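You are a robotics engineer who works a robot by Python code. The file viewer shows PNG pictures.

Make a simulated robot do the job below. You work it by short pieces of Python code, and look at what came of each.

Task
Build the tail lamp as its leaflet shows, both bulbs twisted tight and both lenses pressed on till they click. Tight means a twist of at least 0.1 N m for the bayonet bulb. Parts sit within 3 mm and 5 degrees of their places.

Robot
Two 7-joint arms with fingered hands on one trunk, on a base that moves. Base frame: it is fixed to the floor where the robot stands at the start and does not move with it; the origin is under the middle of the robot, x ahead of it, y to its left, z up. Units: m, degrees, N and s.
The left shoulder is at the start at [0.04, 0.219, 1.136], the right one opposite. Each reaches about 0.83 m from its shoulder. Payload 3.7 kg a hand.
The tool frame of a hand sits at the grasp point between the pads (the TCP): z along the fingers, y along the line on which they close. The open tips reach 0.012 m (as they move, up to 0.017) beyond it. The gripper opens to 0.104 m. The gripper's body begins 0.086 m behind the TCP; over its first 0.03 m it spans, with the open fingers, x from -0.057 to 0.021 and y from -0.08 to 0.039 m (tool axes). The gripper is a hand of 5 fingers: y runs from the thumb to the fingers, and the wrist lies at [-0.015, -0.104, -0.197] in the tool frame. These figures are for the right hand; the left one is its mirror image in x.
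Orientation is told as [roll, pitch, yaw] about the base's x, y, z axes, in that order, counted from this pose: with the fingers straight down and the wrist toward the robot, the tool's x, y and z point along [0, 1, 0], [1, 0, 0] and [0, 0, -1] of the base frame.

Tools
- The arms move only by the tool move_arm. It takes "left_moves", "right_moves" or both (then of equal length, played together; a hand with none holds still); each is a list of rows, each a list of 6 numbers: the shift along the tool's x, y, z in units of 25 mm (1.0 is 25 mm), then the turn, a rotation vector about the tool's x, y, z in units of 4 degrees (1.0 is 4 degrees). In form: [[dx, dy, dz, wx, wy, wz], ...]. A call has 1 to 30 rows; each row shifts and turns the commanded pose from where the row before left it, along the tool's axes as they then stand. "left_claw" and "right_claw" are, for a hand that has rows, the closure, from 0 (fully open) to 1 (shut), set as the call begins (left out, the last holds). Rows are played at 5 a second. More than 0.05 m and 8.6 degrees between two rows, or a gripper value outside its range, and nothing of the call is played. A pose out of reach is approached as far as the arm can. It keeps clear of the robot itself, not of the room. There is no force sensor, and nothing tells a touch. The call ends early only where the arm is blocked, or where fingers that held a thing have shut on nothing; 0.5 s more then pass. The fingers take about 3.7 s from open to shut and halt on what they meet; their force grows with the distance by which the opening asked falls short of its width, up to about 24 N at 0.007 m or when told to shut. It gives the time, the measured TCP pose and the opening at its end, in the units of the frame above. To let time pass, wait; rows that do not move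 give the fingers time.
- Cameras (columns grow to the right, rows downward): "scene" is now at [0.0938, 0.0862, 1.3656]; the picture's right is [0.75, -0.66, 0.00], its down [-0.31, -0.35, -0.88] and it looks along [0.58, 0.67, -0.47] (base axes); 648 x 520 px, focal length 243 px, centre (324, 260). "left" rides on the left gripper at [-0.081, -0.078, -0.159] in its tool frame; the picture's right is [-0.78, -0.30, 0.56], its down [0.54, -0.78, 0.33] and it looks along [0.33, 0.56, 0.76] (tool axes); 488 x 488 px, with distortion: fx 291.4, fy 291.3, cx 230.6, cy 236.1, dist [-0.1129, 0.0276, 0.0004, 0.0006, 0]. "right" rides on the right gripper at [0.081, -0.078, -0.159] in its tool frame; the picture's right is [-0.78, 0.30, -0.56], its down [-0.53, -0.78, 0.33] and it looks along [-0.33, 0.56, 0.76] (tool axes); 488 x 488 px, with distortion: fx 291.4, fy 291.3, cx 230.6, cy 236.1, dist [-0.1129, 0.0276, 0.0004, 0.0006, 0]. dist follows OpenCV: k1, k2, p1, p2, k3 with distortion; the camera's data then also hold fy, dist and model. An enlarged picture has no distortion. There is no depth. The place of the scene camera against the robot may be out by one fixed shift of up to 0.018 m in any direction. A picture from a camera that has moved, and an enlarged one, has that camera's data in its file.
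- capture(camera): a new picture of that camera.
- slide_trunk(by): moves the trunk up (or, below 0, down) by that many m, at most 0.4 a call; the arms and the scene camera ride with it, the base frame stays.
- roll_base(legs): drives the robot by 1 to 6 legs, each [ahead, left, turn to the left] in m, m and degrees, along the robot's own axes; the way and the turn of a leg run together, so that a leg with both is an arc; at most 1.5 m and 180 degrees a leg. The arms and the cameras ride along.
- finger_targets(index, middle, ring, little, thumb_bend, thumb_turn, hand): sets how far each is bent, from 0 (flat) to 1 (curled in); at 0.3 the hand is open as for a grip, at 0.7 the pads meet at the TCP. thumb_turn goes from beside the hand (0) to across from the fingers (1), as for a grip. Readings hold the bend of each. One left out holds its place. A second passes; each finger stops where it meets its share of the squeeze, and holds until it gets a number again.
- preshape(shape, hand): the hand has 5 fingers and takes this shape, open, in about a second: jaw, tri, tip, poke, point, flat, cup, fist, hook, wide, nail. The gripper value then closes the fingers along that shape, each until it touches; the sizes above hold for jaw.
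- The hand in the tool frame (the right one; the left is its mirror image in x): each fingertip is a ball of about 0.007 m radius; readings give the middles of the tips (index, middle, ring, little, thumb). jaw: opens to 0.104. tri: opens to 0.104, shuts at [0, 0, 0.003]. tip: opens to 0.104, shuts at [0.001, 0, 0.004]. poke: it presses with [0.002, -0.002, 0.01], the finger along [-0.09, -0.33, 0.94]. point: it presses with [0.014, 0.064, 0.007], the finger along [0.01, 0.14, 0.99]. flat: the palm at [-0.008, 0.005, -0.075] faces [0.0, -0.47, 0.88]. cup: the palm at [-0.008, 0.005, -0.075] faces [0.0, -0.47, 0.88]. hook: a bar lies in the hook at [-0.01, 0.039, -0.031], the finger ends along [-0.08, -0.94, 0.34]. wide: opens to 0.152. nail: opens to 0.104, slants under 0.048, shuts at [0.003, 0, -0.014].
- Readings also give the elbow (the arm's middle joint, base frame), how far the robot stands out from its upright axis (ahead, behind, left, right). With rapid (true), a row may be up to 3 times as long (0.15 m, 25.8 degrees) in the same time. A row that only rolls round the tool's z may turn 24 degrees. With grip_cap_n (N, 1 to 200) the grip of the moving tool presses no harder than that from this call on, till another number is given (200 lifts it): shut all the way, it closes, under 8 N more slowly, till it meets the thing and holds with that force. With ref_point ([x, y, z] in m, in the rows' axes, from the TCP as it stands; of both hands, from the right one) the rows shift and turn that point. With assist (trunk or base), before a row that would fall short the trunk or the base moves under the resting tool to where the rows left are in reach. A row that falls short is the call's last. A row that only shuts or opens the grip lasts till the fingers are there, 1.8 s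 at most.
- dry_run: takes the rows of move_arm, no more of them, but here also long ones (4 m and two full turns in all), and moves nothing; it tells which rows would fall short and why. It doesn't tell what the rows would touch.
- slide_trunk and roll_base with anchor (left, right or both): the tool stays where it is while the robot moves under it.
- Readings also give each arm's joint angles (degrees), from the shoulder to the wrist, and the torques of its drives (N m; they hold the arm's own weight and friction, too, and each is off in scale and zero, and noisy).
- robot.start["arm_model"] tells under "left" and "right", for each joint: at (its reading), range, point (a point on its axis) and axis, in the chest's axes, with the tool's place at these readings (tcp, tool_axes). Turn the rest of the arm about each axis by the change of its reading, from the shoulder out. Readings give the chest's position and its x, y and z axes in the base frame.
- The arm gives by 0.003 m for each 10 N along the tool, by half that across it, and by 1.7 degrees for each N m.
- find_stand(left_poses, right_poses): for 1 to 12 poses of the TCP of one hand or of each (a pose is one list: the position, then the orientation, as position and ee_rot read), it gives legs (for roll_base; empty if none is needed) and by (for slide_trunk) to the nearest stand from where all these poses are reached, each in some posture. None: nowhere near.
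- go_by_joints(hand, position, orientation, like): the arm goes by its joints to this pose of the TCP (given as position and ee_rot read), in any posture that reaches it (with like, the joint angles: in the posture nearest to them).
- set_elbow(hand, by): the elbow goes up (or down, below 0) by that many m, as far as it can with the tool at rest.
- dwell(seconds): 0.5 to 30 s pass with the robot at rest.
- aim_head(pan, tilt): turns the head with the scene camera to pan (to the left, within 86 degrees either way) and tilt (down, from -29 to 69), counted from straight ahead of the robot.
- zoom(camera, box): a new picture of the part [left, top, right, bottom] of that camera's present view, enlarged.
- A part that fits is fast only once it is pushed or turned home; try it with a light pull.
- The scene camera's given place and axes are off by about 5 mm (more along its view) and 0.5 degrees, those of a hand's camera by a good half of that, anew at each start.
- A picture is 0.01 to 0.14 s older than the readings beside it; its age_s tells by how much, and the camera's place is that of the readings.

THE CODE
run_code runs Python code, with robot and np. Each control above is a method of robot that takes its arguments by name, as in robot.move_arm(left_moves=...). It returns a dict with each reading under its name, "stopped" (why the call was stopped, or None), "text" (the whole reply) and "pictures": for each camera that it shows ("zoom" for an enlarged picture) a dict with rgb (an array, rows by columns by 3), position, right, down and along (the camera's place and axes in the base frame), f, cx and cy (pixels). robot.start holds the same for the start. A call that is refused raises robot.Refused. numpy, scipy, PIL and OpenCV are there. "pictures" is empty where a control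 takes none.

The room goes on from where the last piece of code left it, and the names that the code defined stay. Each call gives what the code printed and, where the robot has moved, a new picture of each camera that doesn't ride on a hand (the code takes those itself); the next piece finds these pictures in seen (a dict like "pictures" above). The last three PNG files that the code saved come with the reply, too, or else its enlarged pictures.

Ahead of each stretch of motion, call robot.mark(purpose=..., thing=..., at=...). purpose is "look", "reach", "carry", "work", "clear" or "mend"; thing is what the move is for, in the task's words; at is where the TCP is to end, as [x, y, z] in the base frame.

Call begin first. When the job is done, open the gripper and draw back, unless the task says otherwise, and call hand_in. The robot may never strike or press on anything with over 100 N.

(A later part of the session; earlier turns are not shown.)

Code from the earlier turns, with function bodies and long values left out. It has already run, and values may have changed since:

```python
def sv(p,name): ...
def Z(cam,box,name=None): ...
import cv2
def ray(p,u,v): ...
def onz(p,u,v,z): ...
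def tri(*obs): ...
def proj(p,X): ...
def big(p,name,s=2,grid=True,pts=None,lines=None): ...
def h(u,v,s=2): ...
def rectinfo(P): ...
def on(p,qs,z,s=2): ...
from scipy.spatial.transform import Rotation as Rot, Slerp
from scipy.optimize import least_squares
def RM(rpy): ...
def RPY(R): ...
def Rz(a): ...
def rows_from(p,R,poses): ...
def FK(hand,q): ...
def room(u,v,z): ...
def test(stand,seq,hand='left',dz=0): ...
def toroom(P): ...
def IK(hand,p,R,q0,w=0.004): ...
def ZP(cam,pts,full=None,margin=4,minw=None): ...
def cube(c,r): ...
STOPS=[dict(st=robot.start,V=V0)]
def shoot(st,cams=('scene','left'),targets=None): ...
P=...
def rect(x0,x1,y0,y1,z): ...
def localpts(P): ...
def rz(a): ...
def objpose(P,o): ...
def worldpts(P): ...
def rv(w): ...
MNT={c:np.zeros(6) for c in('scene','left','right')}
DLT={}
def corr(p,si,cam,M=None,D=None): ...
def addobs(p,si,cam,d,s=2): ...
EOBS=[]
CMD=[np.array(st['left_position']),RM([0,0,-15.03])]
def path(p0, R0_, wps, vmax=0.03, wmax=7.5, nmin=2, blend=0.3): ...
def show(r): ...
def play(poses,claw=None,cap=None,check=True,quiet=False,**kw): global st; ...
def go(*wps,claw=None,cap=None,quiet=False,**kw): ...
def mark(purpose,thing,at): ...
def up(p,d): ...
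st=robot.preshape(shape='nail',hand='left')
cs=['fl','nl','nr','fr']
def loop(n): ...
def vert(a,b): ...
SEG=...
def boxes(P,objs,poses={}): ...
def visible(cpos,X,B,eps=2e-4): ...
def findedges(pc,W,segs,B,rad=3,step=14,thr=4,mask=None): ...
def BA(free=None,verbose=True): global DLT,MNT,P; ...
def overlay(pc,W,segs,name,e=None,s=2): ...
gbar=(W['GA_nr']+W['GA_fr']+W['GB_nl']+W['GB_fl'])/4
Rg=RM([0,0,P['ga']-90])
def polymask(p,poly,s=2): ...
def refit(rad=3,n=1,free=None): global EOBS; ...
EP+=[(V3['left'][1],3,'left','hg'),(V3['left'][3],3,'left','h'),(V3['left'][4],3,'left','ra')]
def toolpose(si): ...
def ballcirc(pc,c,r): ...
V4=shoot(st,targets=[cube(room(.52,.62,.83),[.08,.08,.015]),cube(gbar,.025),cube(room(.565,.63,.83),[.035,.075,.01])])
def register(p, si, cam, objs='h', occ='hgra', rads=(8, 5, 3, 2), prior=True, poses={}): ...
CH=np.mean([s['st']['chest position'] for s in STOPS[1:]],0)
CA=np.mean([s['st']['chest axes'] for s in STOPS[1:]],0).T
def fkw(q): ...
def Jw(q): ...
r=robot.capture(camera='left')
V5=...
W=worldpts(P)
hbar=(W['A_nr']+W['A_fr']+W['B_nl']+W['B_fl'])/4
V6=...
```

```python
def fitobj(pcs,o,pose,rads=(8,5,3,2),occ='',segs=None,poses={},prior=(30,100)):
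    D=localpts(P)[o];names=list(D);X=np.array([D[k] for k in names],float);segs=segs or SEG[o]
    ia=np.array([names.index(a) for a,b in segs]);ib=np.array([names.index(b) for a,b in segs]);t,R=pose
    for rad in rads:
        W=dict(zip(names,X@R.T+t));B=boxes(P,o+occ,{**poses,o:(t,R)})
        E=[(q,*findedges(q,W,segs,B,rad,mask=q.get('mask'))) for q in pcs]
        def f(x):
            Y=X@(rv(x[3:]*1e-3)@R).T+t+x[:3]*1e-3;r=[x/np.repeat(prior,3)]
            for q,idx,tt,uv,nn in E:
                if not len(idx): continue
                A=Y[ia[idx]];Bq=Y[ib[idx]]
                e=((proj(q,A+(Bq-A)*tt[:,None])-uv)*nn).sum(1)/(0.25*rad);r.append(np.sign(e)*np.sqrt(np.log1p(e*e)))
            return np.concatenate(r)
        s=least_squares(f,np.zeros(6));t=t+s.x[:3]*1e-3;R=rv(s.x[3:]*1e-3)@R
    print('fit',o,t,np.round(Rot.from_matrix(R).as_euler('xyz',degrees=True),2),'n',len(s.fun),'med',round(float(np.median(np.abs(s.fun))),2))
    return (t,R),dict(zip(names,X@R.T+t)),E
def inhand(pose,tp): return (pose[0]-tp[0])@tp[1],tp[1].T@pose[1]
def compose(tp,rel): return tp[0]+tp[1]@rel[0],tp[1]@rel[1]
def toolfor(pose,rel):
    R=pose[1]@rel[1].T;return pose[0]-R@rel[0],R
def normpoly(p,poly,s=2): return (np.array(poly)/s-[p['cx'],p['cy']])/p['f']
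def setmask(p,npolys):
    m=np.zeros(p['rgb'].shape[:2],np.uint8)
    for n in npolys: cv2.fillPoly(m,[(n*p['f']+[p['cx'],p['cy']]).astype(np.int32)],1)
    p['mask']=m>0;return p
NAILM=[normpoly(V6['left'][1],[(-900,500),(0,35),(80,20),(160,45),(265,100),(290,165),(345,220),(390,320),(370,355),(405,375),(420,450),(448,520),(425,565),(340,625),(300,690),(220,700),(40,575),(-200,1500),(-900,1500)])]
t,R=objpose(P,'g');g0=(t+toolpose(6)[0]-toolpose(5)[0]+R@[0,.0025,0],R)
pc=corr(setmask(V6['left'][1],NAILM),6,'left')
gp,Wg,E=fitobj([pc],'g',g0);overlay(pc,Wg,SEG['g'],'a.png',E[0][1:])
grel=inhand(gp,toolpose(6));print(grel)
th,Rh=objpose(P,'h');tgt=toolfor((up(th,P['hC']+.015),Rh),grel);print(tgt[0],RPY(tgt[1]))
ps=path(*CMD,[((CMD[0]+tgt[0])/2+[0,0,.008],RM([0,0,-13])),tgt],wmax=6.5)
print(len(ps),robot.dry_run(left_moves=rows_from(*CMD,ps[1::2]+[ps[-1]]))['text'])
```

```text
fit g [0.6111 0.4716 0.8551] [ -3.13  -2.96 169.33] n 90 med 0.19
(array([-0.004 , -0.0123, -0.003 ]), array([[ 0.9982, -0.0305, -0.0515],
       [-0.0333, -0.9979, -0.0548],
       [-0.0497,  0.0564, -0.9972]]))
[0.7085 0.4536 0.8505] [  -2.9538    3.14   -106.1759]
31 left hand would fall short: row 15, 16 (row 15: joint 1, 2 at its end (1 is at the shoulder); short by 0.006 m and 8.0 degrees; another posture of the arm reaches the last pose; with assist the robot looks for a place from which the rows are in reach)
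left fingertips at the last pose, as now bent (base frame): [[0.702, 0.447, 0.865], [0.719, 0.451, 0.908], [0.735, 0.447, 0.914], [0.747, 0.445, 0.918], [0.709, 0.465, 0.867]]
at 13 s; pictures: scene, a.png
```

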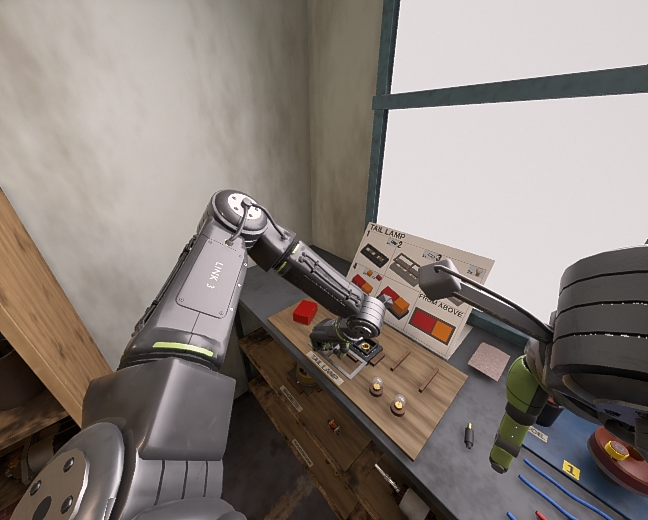

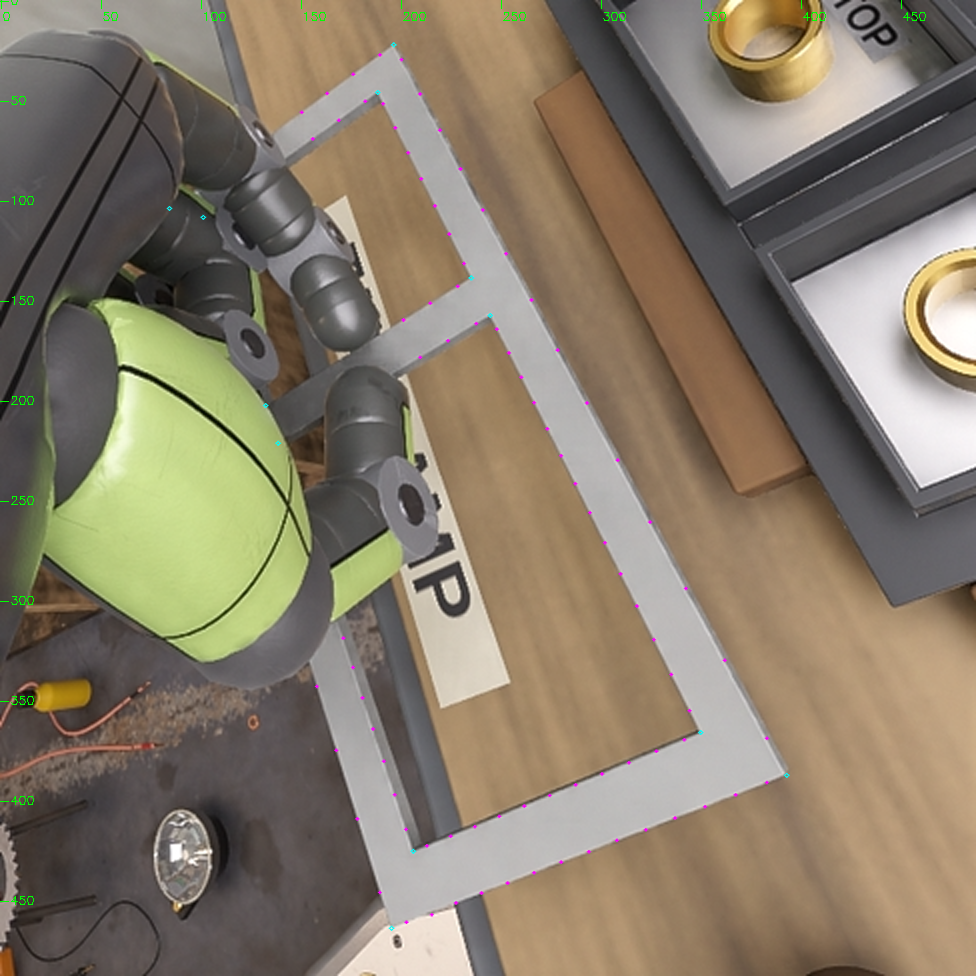

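```python
def dry(ps,start=None):
    if len(ps)>30:
        ii=np.unique(np.round(np.linspace(0,len(ps)-1,30)).astype(int));ps=[ps[i] for i in ii]
    return robot.dry_run(left_moves=rows_from(*(start or CMD),ps))['text'].split('\n')[0][:170]
fin=(up(tgt[0],-.016),tgt[1])
for name,wps in dict(
 near=[(room(.47,.63,.86),RM([0,0,-15])),(room(.50,.62,.86),RM([0,0,-80]))],
 near2=[(room(.45,.60,.86),RM([0,0,-15])),(room(.50,.60,.86),RM([0,0,-70]))],
 far=[(room(.56,.62,.86),RM([0,0,20]))],
 low=[(room(.52,.62,.85),RM([0,0,-15]))],
 left=[(room(.50,.67,.86),RM([0,0,-15]))],
 ).items():
    ps=path(*CMD,wps+[tgt],wmax=7.5)+[fin];print(name,len(ps),dry(ps))
```

```text
near 28 left hand would fall short: row 26, 27, 28 (row 26: joint 1, 2 at its end (1 is at the shoulder); short by 0.008 m and 3.0 degrees; another posture of the arm reaches the
near2 28 left hand would fall short: row 26, 27, 28 (row 26: joint 1, 2 at its end (1 is at the shoulder); short by 0.008 m and 4.0 degrees; another posture of the arm reaches the
far 28 left hand would fall short: row 25, 28 (row 25: joint 1, 2 at its end (1 is at the shoulder); short by 0.002 m and 6.0 degrees; another posture of the arm reaches the las
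low 28 left hand would fall short: row 25, 26, 28 (row 25: joint 1, 2 at its end (1 is at the shoulder); short by 0.003 m and 4.0 degrees; another posture of the arm reaches the
left 28 left hand would fall short: row 25, 26, 28 (row 25: joint 1, 2 at its end (1 is at the shoulder); short by 0.004 m and 3.0 degrees; another posture of the arm reaches the
at 13 s; pictures: scene
```

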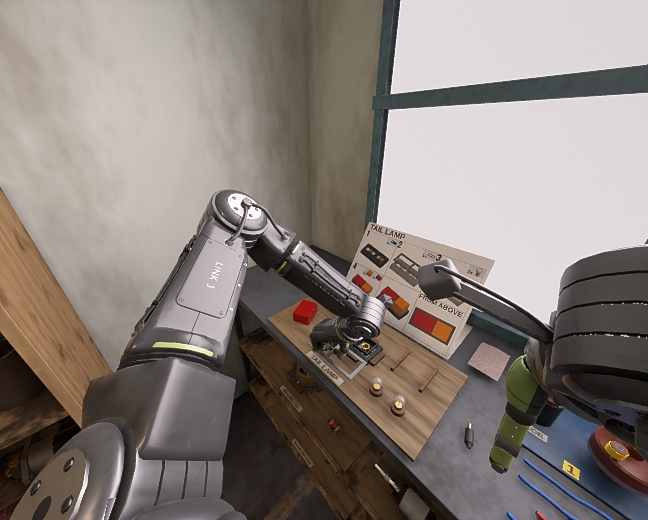

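```python
def RP(s): return (room(*s[:3]),RM([0,0,s[3]-15]))
rest1=[(.562,.63,.9,-90),(.49,.495,.90,-10),(.49,.495,.84,-10),(.49,.495,.90,-10),(.562,.662,.90,50),(.562,.662,.845,50),(.562,.662,.845,-80),(.562,.662,.91,-80),(.49,.435,.90,-10),(.49,.435,.84,-10),(.562,.594,.9,50),(.562,.594,.845,50),(.562,.594,.845,-80)]
rest2=[(.562,.594,.9,-30),(.632,.762,.89,98),(.632,.762,.83,98),(.562,.594,.90,0),(.562,.594,.845,0),(.53,.825,.89,117),(.53,.825,.83,117),(.53,.825,.89,117),(.562,.662,.90,0),(.562,.662,.845,0)]
rest3=[(.562,.594,.9,-30),(.632,.762,.89,-82),(.632,.762,.83,-82),(.562,.594,.90,0),(.562,.594,.845,0),(.53,.825,.89,-63),(.53,.825,.83,-63),(.562,.662,.90,0),(.562,.662,.845,0)]
base_=[((CMD[0]+tgt[0])/2+[0,0,.008],RM([0,0,-13])),tgt,fin]
for d in ([0,0,-.05],[0,0,-.08],[0,0,-.12],[.03,.06,-.08]):
    o=room(*d);print(d)
    for seq in (base_+[RP(s) for s in rest1],[RP(s) for s in rest2],[RP(s) for s in rest3]):
        try: print('    ',dry([(p-o,R) for p,R in [tuple(CMD)]+seq]))
        except robot.Refused as e: print(e)
    q=np.array(st['left_joint angles'])
    for p,R in [tuple(CMD)]+base_:
        q,e=IK('left',CA.T@(p-o-CH),CA.T@R,q)
    print(np.round(q),e)
```

```text
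[0, 0, -0.05]
     left hand would fall short: row 6, 7, 8, 9, 10, 11, 13, 14, 15, 16, 17 (row 6: joint 2 at its end (1 is at the shoulder); short by 0.026 m and 13.0 degrees; another postu
     left hand would fall short: row 3, 4, 5 (row 3: joint 1, 2 at its end (1 is at the shoulder); short by 0.003 m and 2.0 degrees; another posture of the arm reaches the las
     left hand would fall short: row 3, 4, 5, 7, 8, 9 (row 3: joint 1, 5 at its end (1 is at the shoulder); short by 0.079 m and 23.0 degrees; another posture of the arm reach
[ -66.  134.   28.   60.  164.  -71. -108.] 0.009662311492381236
[0, 0, -0.08]
     left hand would fall short: row 4 (row 4: joint 1, 5 at its end (1 is at the shoulder); short by 0.009 m and 0.0 degrees; another posture of the arm reaches the last pose
     left hand would fall short: row 4 (row 4: joint 1, 2 at its end (1 is at the shoulder); short by 0.041 m and 0.0 degrees; another posture of the arm reaches the last pose
     left hand would fall short: row 3, 4, 5, 7, 8, 9 (row 3: joint 1, 5 at its end (1 is at the shoulder); short by 0.072 m and 20.0 degrees; another posture of the arm reach
[ -66.  135.   30.   55.  164.  -78. -107.] 0.0036113147710390993
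[0, 0, -0.12]
     every row is in reach
     every row is in reach
     left hand would fall short: row 3, 4, 5, 7, 8 (row 3: joint 1, 5 at its end (1 is at the shoulder); short by 0.068 m and 19.0 degrees; another posture of the arm reaches 
[ -66.  134.   39.   51.  158.  -85. -102.] 2.9552842842662755e-06
[0.03, 0.06, -0.08]
     every row is in reach
     every row is in reach
     left hand would fall short: row 3, 4, 5 (row 3: joint 1, 5 at its end (1 is at the shoulder); short by 0.03 m and 8.0 degrees; another posture of the arm reaches the last
[-65. 128.  43.  73. 150. -70. -92.] 1.2214169484241843e-06
at 13 s; pictures: scene
```

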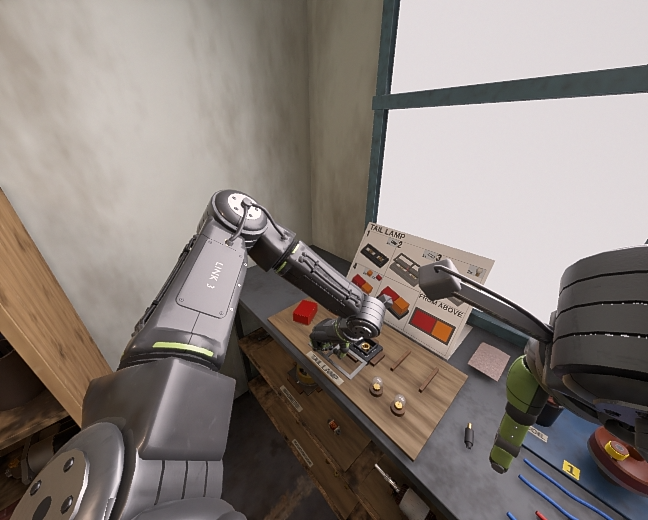

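```python
q0=np.array(st['left_joint angles'])
Gc=np.array([localpts(P)['g']['Gu_'+c] for c in cs])
def jointpath(q0,q1,n=11):
    for s in np.linspace(0,1,n):
        q=q0+(q1-q0)*s;tp=fkw(q);t,R=compose(tp,grel)
        print('  ',round(s,2),toroom(tp[0]),np.round(RPY(tp[1])),'gasket low',round((Gc@R.T+t)[:,2].min(),3),'elbow',toroom(CA@FK('left',q)[2][3]+CH))
for pose,g in (((up(tgt[0],.03),tgt[1]),[63,53,-63,56,111,-87,-93]),(RP((.51,.62,.89,0)),[45,70,-50,114,61,-56,38])):
    q1,e=IK('left',CA.T@(pose[0]-CH),CA.T@pose[1],np.array(g,float));print(np.round(q1,1),e);jointpath(q0,q1)
```

```text
[ 76.5  51.6 -74.   50.4 113.9 -93.2 -91.6] 2.5607975911673525e-07
   0.0 [0.4631 0.6251 0.8525] [ 0.  0. 77.] gasket low 0.85 elbow [0.2883 0.6796 1.2339]
   0.1 [0.4443 0.707  0.8908] [ 9.  1. 76.] gasket low 0.884 elbow [0.235  0.7093 1.2493]
   0.2 [0.4078 0.763  0.9097] [16.  9. 72.] gasket low 0.896 elbow [0.1839 0.7333 1.2435]
   0.3 [0.37   0.7921 0.9075] [21. 21. 66.] gasket low 0.878 elbow [0.1429 0.7508 1.2192]
   0.4 [0.3438 0.7978 0.8894] [18. 36. 53.] gasket low 0.849 elbow [0.118  0.7616 1.1819]
   0.5 [0.3368 0.7858 0.8636] [ 5. 47. 28.] gasket low 0.82 elbow [0.113  0.7653 1.1391]
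   0.6 [0.3513 0.7617 0.8386] [-16.  47.  -8.] gasket low 0.795 elbow [0.1283 0.7618 1.0991]
   0.7 [0.3862 0.7305 0.822 ] [-29.  36. -38.] gasket low 0.781 elbow [0.1611 0.7515 1.0696]
   0.8 [0.4377 0.6953 0.8201] [-29.  21. -62.] gasket low 0.792 elbow [0.206  0.7347 1.0567]
   0.9 [0.5004 0.6585 0.8383] [-19.   8. -84.] gasket low 0.828 elbow [0.2557 0.7119 1.0639]
   1.0 [0.567  0.6215 0.8805] [  -3.    3. -106.] gasket low 0.884 elbow [0.3023 0.684  1.0919]
[ 32.8  81.5 -37.3 113.9  61.4 -57.3  35.2] 1.2527352751248828e-06
   0.0 [0.4631 0.6251 0.8525] [ 0.  0. 77.] gasket low 0.85 elbow [0.2883 0.6796 1.2339]
   0.1 [0.4613 0.6612 0.8755] [ 1.  1. 73.] gasket low 0.873 elbow [0.2538 0.6988 1.248 ]
   0.2 [0.4546 0.6899 0.8918] [ 2.  3. 67.] gasket low 0.891 elbow [0.2189 0.7159 1.2528]
   0.3 [0.446  0.7102 0.9009] [ 3.  5. 61.] gasket low 0.899 elbow [0.1859 0.7307 1.2486]
   0.4 [0.4386 0.7218 0.9031] [ 3.  7. 54.] gasket low 0.899 elbow [0.1569 0.743  1.2363]
   0.5 [0.4352 0.7244 0.9001] [ 2.  9. 45.] gasket low 0.894 elbow [0.1339 0.7526 1.2174]
   0.6 [0.4374 0.7183 0.894 ] [ 1. 11. 35.] gasket low 0.888 elbow [0.1183 0.7596 1.1936]
   0.7 [0.4464 0.7041 0.8874] [-1. 10. 24.] gasket low 0.882 elbow [0.111  0.7638 1.1672]
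   0.8 [0.4622 0.6823 0.883 ] [-2.  8. 12.] gasket low 0.881 elbow [0.1125 0.7653 1.1405]
   0.9 [0.4839 0.654  0.8832] [-2.  5. -1.] gasket low 0.885 elbow [0.1225 0.7639 1.1157]
   1.0 [0.51 0.62 0.89] [ -0.   0. -15.] gasket low 0.887 elbow [0.14   0.7598 1.0951]
at 13 s; pictures: none, as the robot has not moved
```

```python
mark('carry','gasket',fin[0])
go(RP((.475,.625,.91,45)),wmax=6.5)
q0=np.array(st['left_joint angles'])
for pose,g in ((RP((.52,.62,.905,-25)),[45,65,-45,100,70,-60,10]),(RP((.52,.62,.905,-40)),[45,65,-45,100,70,-60,-10])):
    q1,e=IK('left',CA.T@(pose[0]-CH),CA.T@pose[1],np.array(g,float),w=1e-4);print(np.round(q1,1),e);jointpath(q0,q1)
```

```text
t 15.3 stopped None | pos [0.6214, 0.4811, 0.9108] rot [0.0, 0.3, 29.9] gap 0.0037
  read-cmd mm [0.8 0.3 0.8] deg [-0.15  0.26 -0.1 ] chest z 1.1353
  q [-35.1, 115.9, 18.3, 124.8, 57.2, -68.3, 107.3] tau [8.03, 9.09, 5.58, -2.43, -0.57, 0.0, 0.03]
  bend [0.75, 0.99, 1.0, 1.0, 0.5, 1.0] tips [[-0.0042, 0.0065, -0.0139], [0.0095, -0.004, -0.0571], [0.0245, -0.0039, -0.0641], [0.0374, -0.0062, -0.0695], [-0.0023, -0.0122, -0.0149]]
[ 31.7  77.8 -29.5 103.4  84.5 -58.2  -6.6] 2.153498220035103e-11
   0.0 [0.4752 0.6225 0.9122] [ 0.  0. 30.] gasket low 0.91 elbow [0.1931 0.7303 1.2431]
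   0.1 [0.4686 0.6459 0.9174] [ 2.  2. 27.] gasket low 0.916 elbow [0.1707 0.7399 1.2356]
   0.2 [0.4622 0.6635 0.9195] [ 4.  4. 23.] gasket low 0.918 elbow [0.151  0.7481 1.2239]
   0.3 [0.4573 0.6752 0.9188] [ 4.  7. 18.] gasket low 0.915 elbow [0.135  0.7547 1.2088]
   0.4 [0.455  0.6814 0.9159] [ 3.  8. 12.] gasket low 0.91 elbow [0.1231 0.7597 1.191 ]
   0.5 [0.4561 0.6822 0.9118] [ 2. 10.  5.] gasket low 0.905 elbow [0.1157 0.7631 1.1715]
   0.6 [0.4611 0.6781 0.9073] [ 1. 10. -3.] gasket low 0.902 elbow [0.1132 0.7649 1.1511]
   0.7 [0.4702 0.6695 0.9034] [ -1.   9. -11.] gasket low 0.9 elbow [0.1155 0.7651 1.1308]
   0.8 [0.4833 0.6567 0.9011] [ -2.   7. -21.] gasket low 0.9 elbow [0.1226 0.7636 1.1117]
   0.9 [0.5001 0.64   0.9014] [ -2.   4. -30.] gasket low 0.904 elbow [0.1342 0.7605 1.0945]
   1.0 [0.52  0.62  0.905] [  0.   0. -40.] gasket low 0.902 elbow [0.1497 0.7559 1.0801]
[ 37.3  75.5 -33.2  96.5  96.1 -63.  -28.8] 3.987157560385745e-09
   0.0 [0.4752 0.6225 0.9122] [ 0.  0. 30.] gasket low 0.91 elbow [0.1931 0.7303 1.2431]
   0.1 [0.4659 0.6509 0.9175] [ 4.  3. 27.] gasket low 0.916 elbow [0.1691 0.7405 1.2351]
   0.2 [0.4565 0.6718 0.9192] [ 6.  6. 22.] gasket low 0.915 elbow [0.1484 0.749  1.2225]
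   0.3 [0.4489 0.6852 0.9176] [ 6.  9. 17.] gasket low 0.909 elbow [0.1319 0.7557 1.206 ]
   0.4 [0.4445 0.6918 0.9137] [ 5. 13. 10.] gasket low 0.903 elbow [0.1203 0.7607 1.1866]
   0.5 [0.4447 0.692  0.9085] [ 3. 14.  1.] gasket low 0.897 elbow [0.114  0.7638 1.1655]
   0.6 [0.4499 0.6867 0.9032] [ 0. 15. -9.] gasket low 0.893 elbow [0.1133 0.7652 1.1438]
   0.7 [0.4604 0.6763 0.899 ] [ -2.  13. -20.] gasket low 0.892 elbow [0.1182 0.7646 1.1228]
   0.8 [0.476  0.6615 0.8972] [ -3.  10. -32.] gasket low 0.894 elbow [0.1284 0.7623 1.1036]
   0.9 [0.4962 0.6425 0.8989] [ -3.   5. -43.] gasket low 0.901 elbow [0.1433 0.7582 1.0872]
   1.0 [0.52  0.62  0.905] [ -0.   0. -55.] gasket low 0.902 elbow [0.1624 0.7523 1.0748]
at 15 s; pictures: scene
```

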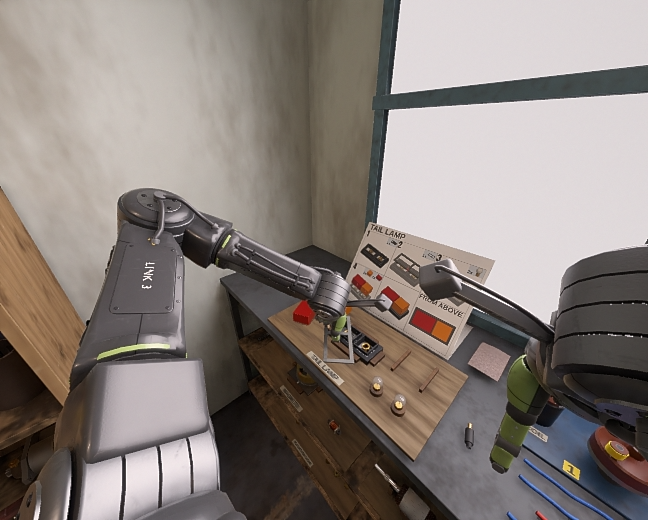

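```python
def gcorn(rel=None): 
    t,R=compose(CMD,rel or grel);return Gc@R.T+t
HT=cube(room(.565,.633,.83),[.04,.078,.01])
V7=shoot(st,targets=[gcorn(),HT,cube(room(.49,.465,.835),[.03,.05,.025])]);si=len(STOPS)-1
segs,E=register(setmask(V7['left'][2],NAILM),si,'left');print(toolpose(si)[0]-CMD[0])
pc=corr(setmask(V7['left'][1],NAILM),si,'left')
gp,Wg,E=fitobj([pc],'g',compose(toolpose(si),grel));overlay(pc,Wg,SEG['g'],'a.png',E[0][1:])
g2=inhand(gp,toolpose(si));dd=np.degrees(Rot.from_matrix(g2[1]@grel[1].T).as_rotvec());print(g2[0]-grel[0],dd)
if np.linalg.norm(dd)<4:
    pose=RP((.52,.62,.905,-25))
    st=robot.go_by_joints(hand='left',position=list(map(float,pose[0])),orientation=[0,0,-40],like=[33,70,-28,103,80,-65,-3])
    CMD=[pose[0],pose[1]];show(st)
    V8=shoot(st,targets=[gcorn(),HT]);si=len(STOPS)-1
    pc=corr(setmask(V8['left'][1],NAILM),si,'left')
    gp,Wg,E=fitobj([pc],'g',compose(toolpose(si),g2));overlay(pc,Wg,SEG['g'],'b.png',E[0][1:])
    g3=inhand(gp,toolpose(si));print(g3[0]-g2[0],np.degrees(Rot.from_matrix(g3[1]@g2[1].T).as_rotvec()))
```

```text
reg (7, 'left') [-0.1 -0.8  0.8 -0.5  0.5 -0.4] n 210 med 0.42
[ 0.0007 -0.0005  0.0016]
fit g [0.6108 0.47   0.9147] [ -3.    -2.64 121.95] n 91 med 0.45
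[ 0.0004 -0.0019 -0.    ] [-0.1116 -0.2015 -0.1749]
Traceback (most recent call last):
  File "code30", line 11, in <module>
    st=robot.go_by_joints(hand='left',position=list(map(float,pose[0])),orientation=[0,0,-40],like=[33,70,-28,103,80,-65,-3])
Refused: it found no way there; nothing moved
at 15 s; pictures: scene, a.png
```

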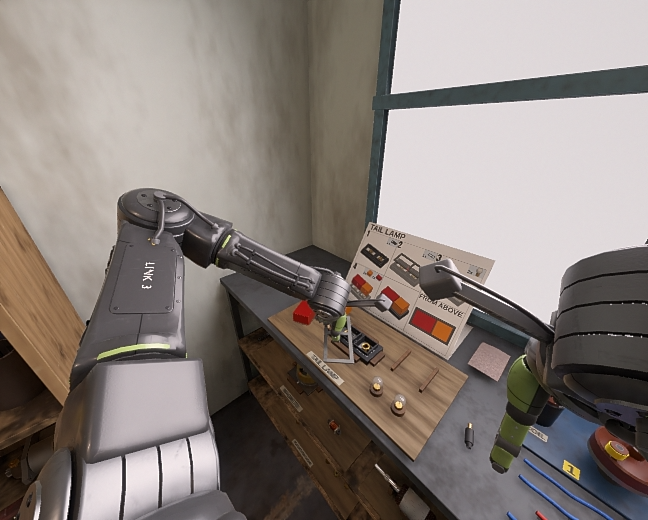

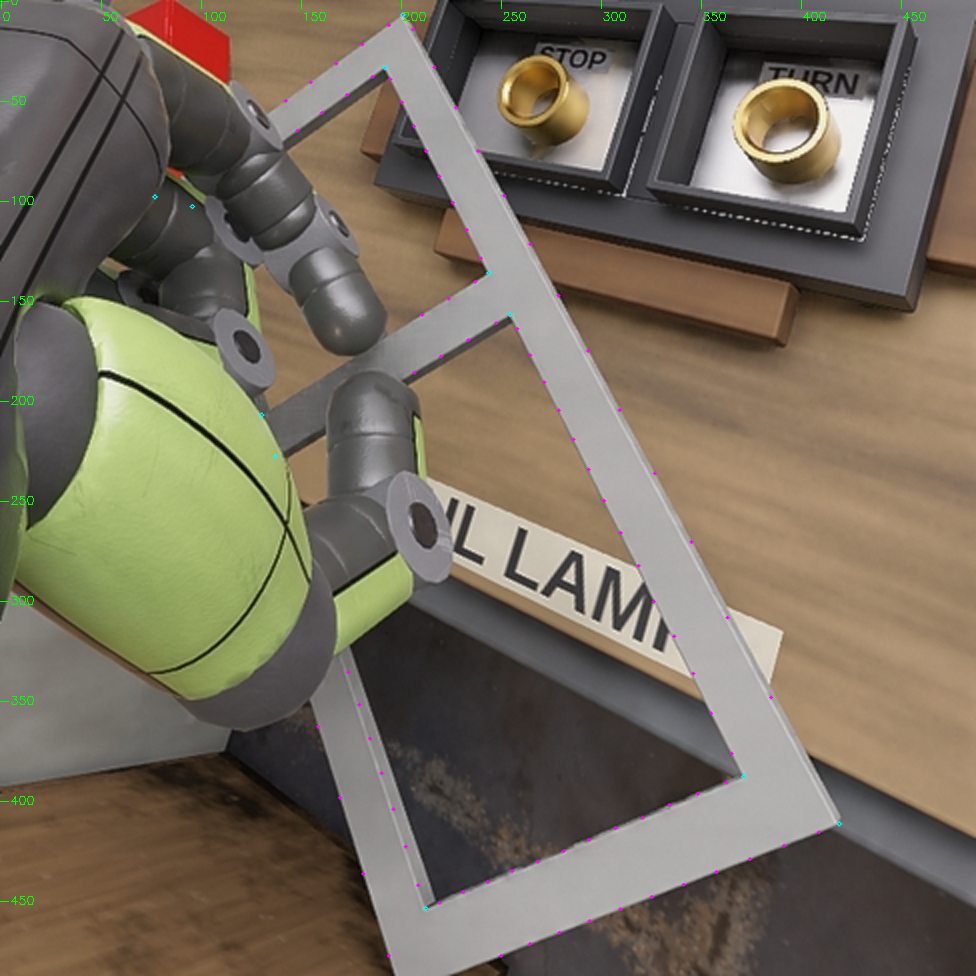

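```python
for i,S in enumerate(STOPS):
    p=S['V']['left'][0];s=S['st'];R=RM(s['left_ee_rot']);Rc=np.array([p['right'],p['down'],p['along']]).T
    print(i,(np.array(p['position'])-s['left_position'])@R,Rot.from_matrix(R.T@Rc).as_rotvec(),[np.round((np.array(q['position'])-p['position'])*1e3,1) for q in S['V']['left'][1:]])
pose=RP((.52,.62,.905,-25))
try:
    st=robot.go_by_joints(hand='left',position=list(map(float,pose[0])),orientation=[0,0,-40],like=[31.7,77.8,-29.5,103.4,84.5,-58.2,-6.6])
    CMD=[pose[0],pose[1]];show(st)
except robot.Refused as e: print('refused',e)
```

```text
0 [-0.0805 -0.0796 -0.1584] [-0.6731 -0.6768 -2.5058] [array([0., 0., 0.]), array([0., 0., 0.]), array([0., 0., 0.])]
1 [-0.0808 -0.0784 -0.1583] [-0.6723 -0.6714 -2.5045] [array([0., 0., 0.]), array([0., 0., 0.]), array([0., 0., 0.])]
2 [-0.079  -0.0769 -0.159 ] [-0.6758 -0.6726 -2.5065] [array([0., 0., 0.]), array([0., 0., 0.]), array([0., 0., 0.])]
3 [-0.0795 -0.0783 -0.1593] [-0.6748 -0.6691 -2.5048] [array([0., 0., 0.]), array([0., 0., 0.]), array([0., 0., 0.]), array([0., 0., 0.])]
4 [-0.0801 -0.0755 -0.1617] [-0.6742 -0.6713 -2.5065] [array([0., 0., 0.]), array([0., 0., 0.]), array([0., 0., 0.])]
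5 [-0.08   -0.0753 -0.1617] [-0.6732 -0.6709 -2.5071] [array([0., 0., 0.]), array([0., 0., 0.]), array([0., 0., 0.])]
6 [-0.0798 -0.0761 -0.158 ] [-0.6733 -0.6689 -2.5067] [array([0., 0., 0.]), array([0., 0., 0.]), array([0., 0., 0.])]
7 [-0.0795 -0.0783 -0.158 ] [-0.675  -0.6714 -2.5084] [array([0., 0., 0.]), array([0., 0., 0.]), array([0., 0., 0.])]
t 20.6 stopped None | pos [0.6629, 0.4632, 0.9048] rot [-0.2, 0.1, -40.1] gap 0.0037
  read-cmd mm [ 0.2 -1.1 -0.2] deg [-0.09  0.21 -0.1 ] chest z 1.136
  q [30.8, 77.0, -27.6, 103.8, 83.8, -59.5, -6.2] tau [7.08, 10.62, 6.82, 0.2, -0.05, 0.89, 0.11]
  bend [0.75, 0.99, 1.0, 1.0, 0.5, 1.0] tips [[-0.0042, 0.0065, -0.0139], [0.0095, -0.004, -0.0571], [0.0245, -0.0039, -0.0641], [0.0374, -0.0062, -0.0695], [-0.0023, -0.0122, -0.0149]]
at 21 s; pictures: scene
```

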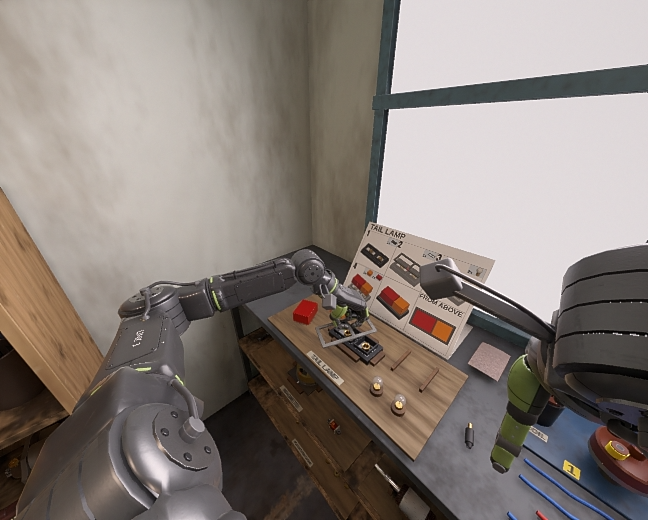

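```python
V8=shoot(st,targets=[gcorn(),HT])
ts=[];Rs=[]
for S in STOPS:
    p=S['V']['left'][0];s=S['st'];R=RM(s['left_ee_rot']);Rc=np.array([p['right'],p['down'],p['along']]).T
    ts.append((np.array(p['position'])-s['left_position'])@R);Rs.append(R.T@Rc)
M0=(np.mean(ts,0),Rot.from_matrix(np.array(Rs)).mean().as_matrix());print(M0[0])
def corr(p,si,cam,M=None,D=None):
    m=(M or MNT)[cam];d=(D if D is not None else DLT).get((si,cam),np.zeros(6));S=STOPS[si]
    if cam=='left':
        if 'T' not in S: S['T']=(np.array(S['st']['left_position']),RM(S['st']['left_ee_rot']))
        piv,R=S['T'];pos=piv+R@M0[0];Rc=R@M0[1]
    else:
        Rc=np.array([p['right'],p['down'],p['along']]).T;pos=np.array(p['position']);piv=pos
    pos=pos+Rc@m[:3];Rc=Rc@rv(m[3:]);Q=rv(d[3:]);pos=piv+Q@(pos-piv)+d[:3];Rc=Q@Rc
    q=dict(p);q.update(position=pos,right=Rc[:,0],down=Rc[:,1],along=Rc[:,2]);return q
BA(verbose=False)
for si,p in ((4,V4['left'][3]),(6,V6['left'][3])):
    DLT.pop((si,'left'));register(p,si,'left');EP.append((p,si,'left','h'))
DLT.pop((5,'left'));DLT.pop((7,'left'))
for si,V in ((6,V6),(7,V7),(8,V8)):
    pc=corr(setmask(V['left'][1],NAILM),si,'left')
    gp,Wg,E=fitobj([pc],'g',compose(toolpose(si),grel),rads=(12,8,5,3,2));grel=inhand(gp,toolpose(si));print(grel[0],Rot.from_matrix(grel[1]).as_euler('xyz',degrees=True))
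overlay(pc,Wg,SEG['g'],'a.png',E[0][1:])
def addobjmask(p,pc,B,dil=5):
    m=p.get('mask',np.zeros(p['rgb'].shape[:2],bool)).astype(np.uint8);m2=m*0
    for t,R,lo,hi in B:
        X=cube((np.array(lo)+hi)/2,(np.array(hi)-lo)/2)@R.T+t
        cv2.fillConvexPoly(m2,cv2.convexHull(proj(pc,X).astype(np.int32)),1)
    p['mask']=(m|cv2.dilate(m2,np.ones((2*dil+1,2*dil+1),np.uint8)))>0
for si,V in ((7,V7),(8,V8)):
    p=setmask(V['left'][2],NAILM);addobjmask(p,corr(p,si,'left'),boxes(P,'g',{'g':compose(toolpose(si),grel)}))
    segs,E=register(p,si,'left');EP.append((p,si,'left','h'))
refit(2.5,2)
o=EOBS[-1];W=worldpts(P);overlay(corr(*o[:3]),W,o[3],'b.png',o[4:])
```

```text
[-0.0801 -0.0776 -0.1592]
reg (4, 'left') [ 0.3 -1.2  0.9 -1.  -1.3  0.8] n 163 med 0.51
reg (6, 'left') [ 1.  -0.  -1.2 -2.1 -0.9  1.1] n 241 med 0.61
fit g [0.6123 0.4717 0.8551] [ -3.2   -3.02 169.29] n 90 med 0.19
[-0.0045 -0.0132 -0.0041] [176.5983   2.8863  -1.8405]
fit g [0.6127 0.4702 0.914 ] [ -2.8    1.35 121.78] n 89 med 0.53
[-0.0051 -0.013  -0.0031] [176.8969  -1.3555  -1.8763]
fit g [0.6498 0.4677 0.9078] [-3.27  1.34 51.73] n 87 med 0.39
[-0.005 -0.013 -0.003] [176.6224  -1.1457  -1.8271]
reg (7, 'left') [-0.5 -0.4 -0.1 -1.   0.9  2.2] n 202 med 0.42
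reg (8, 'left') [-0.4  0.2  0.1  0.5 -0.1  0.8] n 69 med 0.37
cost 237.74025820020103 3939
hx 709.2±0.6, hy 466.2±0.6, ha -14.3±0.1, zb 810.0±2.1, hH 17.4±0.2, hC 29.5±0.2, hS 20.0±0.3, W 71.6±0.2, L 150.0±0.4, cw 50.0±0.1, la 70.0±0.2, lb 47.8±0.1, g 10.1±0.1, t 2.2±0.0, gx 612.3±0.5, gy 474.3±0.5, ga 167.7±0.1, gt 3.4±0.2, GW 68.0±0.2, GL 146.0±0.4, c 0.8±0.0, rx 725.7±0.8, ry 659.9±0.8, ra 101.6±0.2, ax 810.2±0.8, ay 572.8±0.7, aa 83.3±0.2, lm 2.9±0.0, lh 34.9±0.1, rs 10.5±100.0
scene [ 7.7  2.  -7.2 -1.8  7.6  2.3] [1.6 2.  1.9 1.5 2.4 1.7]
left [-0.2 -0.8  4.6 -2.3 -2.  -2. ] [1.2 0.8 1.5 1.5 1.2 1.8]
right [-0.3 -0.7 -2.9 -3.7 -1.1  0.8] [1.5 1.4 2.  2.4 2.5 2.5]
(0, 'left') [ 0.1 -0.4  0.4 -0.3 -3.4 -0.5]
(0, 'right') [-0.   0.3  0.3  0.1  0.8 -0.6]
(0, 'scene') [-1.2 -0.5 -0.2  0.1  0.1  0.3]
(1, 'left') [-0.  -0.6 -0.3 -0.2  0.  -1.8]
(1, 'scene') [ 1.  -0.1 -0.1 -0.1  0.1 -0.2]
(2, 'left') [ 0.4  2.1 -0.3  0.7  0.5  0.7]
(3, 'left') [-0.6 -0.5  0.3 -1.5  1.6  0.5]
(3, 'scene') [ 0.3  0.   0.3 -0.2 -0.1 -0.5]
(4, 'left') [ 0.  -0.8  0.9 -0.4 -0.7  0.1]
(6, 'left') [ 0.7  0.3 -1.1 -1.1  0.   0.5]
(7, 'left') [-0.4 -0.1 -0.1 -0.5  0.3  1.4]
(8, 'left') [-0.1 -0.   0.1  0.1 -0.2  0.2]
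at 21 s; pictures: a.png, b.png
```

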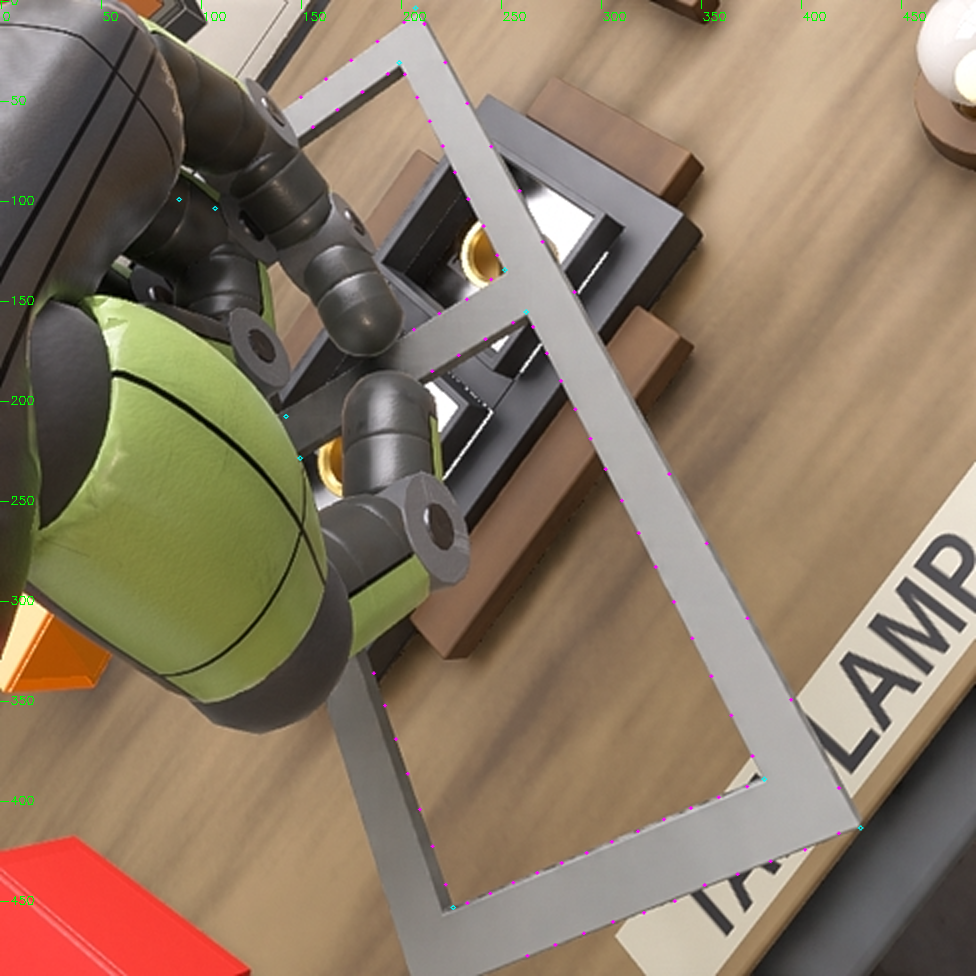

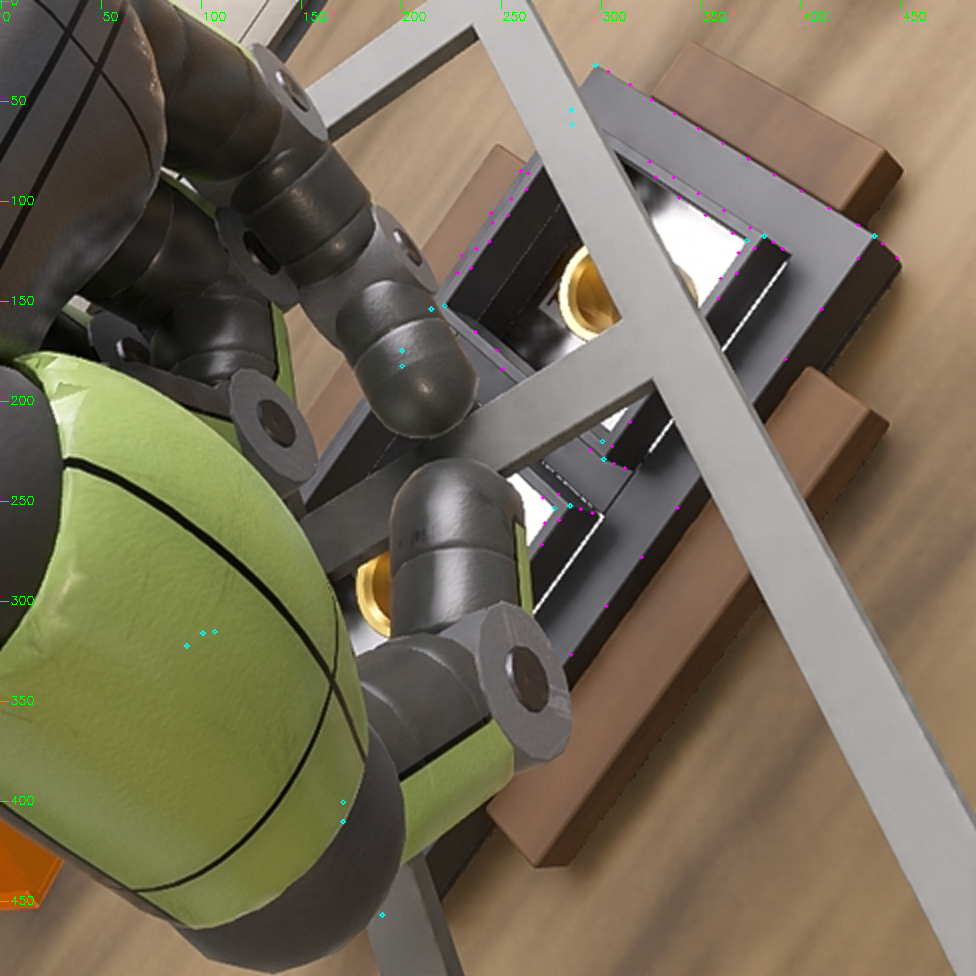

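```python
_lp=localpts
def localpts(P):
    D=_lp(P);G=D['g']
    for n in('GA','GB'):
        for c in cs: G[f'{n}u_{c}']=(*G[f'{n}_{c}'][:2],0)
    return D
SEG['g']=loop('G')+loop('GA')+loop('GB')+loop('Gu')+loop('GAu')+loop('GBu')
refit(2.5,1)
grel=(np.array([-0.0045,-0.0132,-0.0041]),Rot.from_euler('xyz',[176.6,2.9,-1.84],degrees=True).as_matrix())
for si,V in ((6,V6),(7,V7),(8,V8)):
    pc=corr(setmask(V['left'][1],NAILM),si,'left')
    gp,Wg,E=fitobj([pc],'g',compose(toolpose(si),grel),rads=(4,3,2));grel=inhand(gp,toolpose(si));print(grel[0],Rot.from_matrix(grel[1]).as_euler('xyz',degrees=True))
overlay(pc,Wg,SEG['g'],'a.png',E[0][1:])
segs,E=register(V8['scene'][2],8,'scene');overlay(corr(V8['scene'][2],8,'scene'),worldpts(P),segs,'b.png',E[0][1:])
big(corr(V8['scene'][1],8,'scene'),'c.png',pts=list(Wg.values()))
```

```text
cost 268.00804293430406 4276
hx 709.2±0.6, hy 466.2±0.6, ha -14.3±0.1, zb 809.7±2.1, hH 17.6±0.1, hC 29.7±0.1, hS 20.2±0.3, W 71.6±0.2, L 150.0±0.4, cw 50.0±0.1, la 70.0±0.2, lb 47.8±0.1, g 10.1±0.1, t 2.2±0.0, gx 612.3±0.5, gy 474.3±0.5, ga 167.7±0.1, gt 3.7±0.1, GW 68.0±0.2, GL 146.0±0.4, c 0.8±0.0, rx 725.9±0.7, ry 660.1±0.7, ra 101.5±0.2, ax 810.4±0.8, ay 572.9±0.7, aa 83.3±0.2, lm 2.9±0.0, lh 34.9±0.1, rs 10.5±100.0
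scene [ 7.7  1.6 -7.3 -2.3  7.6  2.4] [1.6 2.  1.9 1.4 2.3 1.7]
left [-0.2 -0.9  4.5 -2.4 -1.9 -2. ] [1.2 0.8 1.5 1.5 1.2 1.8]
right [-0.3 -0.8 -2.8 -3.8 -1.2  0.9] [1.5 1.4 2.  2.4 2.5 2.5]
(0, 'left') [ 0.2 -0.4  0.4 -0.3 -3.4 -0.3]
(0, 'right') [-0.   0.3  0.3  0.1  0.8 -0.6]
(0, 'scene') [-1.3 -0.4 -0.   0.1  0.2  0.2]
(1, 'left') [-0.1 -0.6 -0.3 -0.1 -0.2 -1.6]
(1, 'scene') [ 1.  -0.1 -0.2 -0.1  0.  -0.1]
(2, 'left') [ 0.4  2.2 -0.3  0.5  0.4  0.4]
(3, 'left') [-0.6 -0.5  0.2 -1.8  1.6  0.2]
(3, 'scene') [ 0.3  0.   0.2 -0.2 -0.1 -0.5]
(4, 'left') [ 0.  -0.9  0.9 -0.4 -0.7  0.1]
(6, 'left') [ 0.7  0.3 -1.1 -1.1  0.   0.5]
(7, 'left') [-0.4 -0.1 -0.2 -0.5  0.3  1.4]
(8, 'left') [-0.1 -0.   0.1  0.1 -0.2  0.2]
fit g [0.612  0.4716 0.855 ] [ -3.23  -3.08 169.32] n 124 med 0.27
[-0.0047 -0.0137 -0.0038] [176.6179   2.8845  -1.899 ]
fit g [0.6116 0.4701 0.9145] [ -3.12  -2.83 121.91] n 133 med 0.31
[-0.0047 -0.0135 -0.0038] [176.554    2.8371  -1.9461]
fit g [0.6494 0.4683 0.9087] [-3.4  -2.86 51.95] n 130 med 0.31
[-0.0047 -0.0135 -0.0038] [176.4916   3.0455  -2.0468]
reg (8, 'scene') [ 1.9  0.4 -0.4 -0.1  0.7 -0.1] n 198 med 0.31
at 21 s; pictures: a.png, b.png, c.png
```

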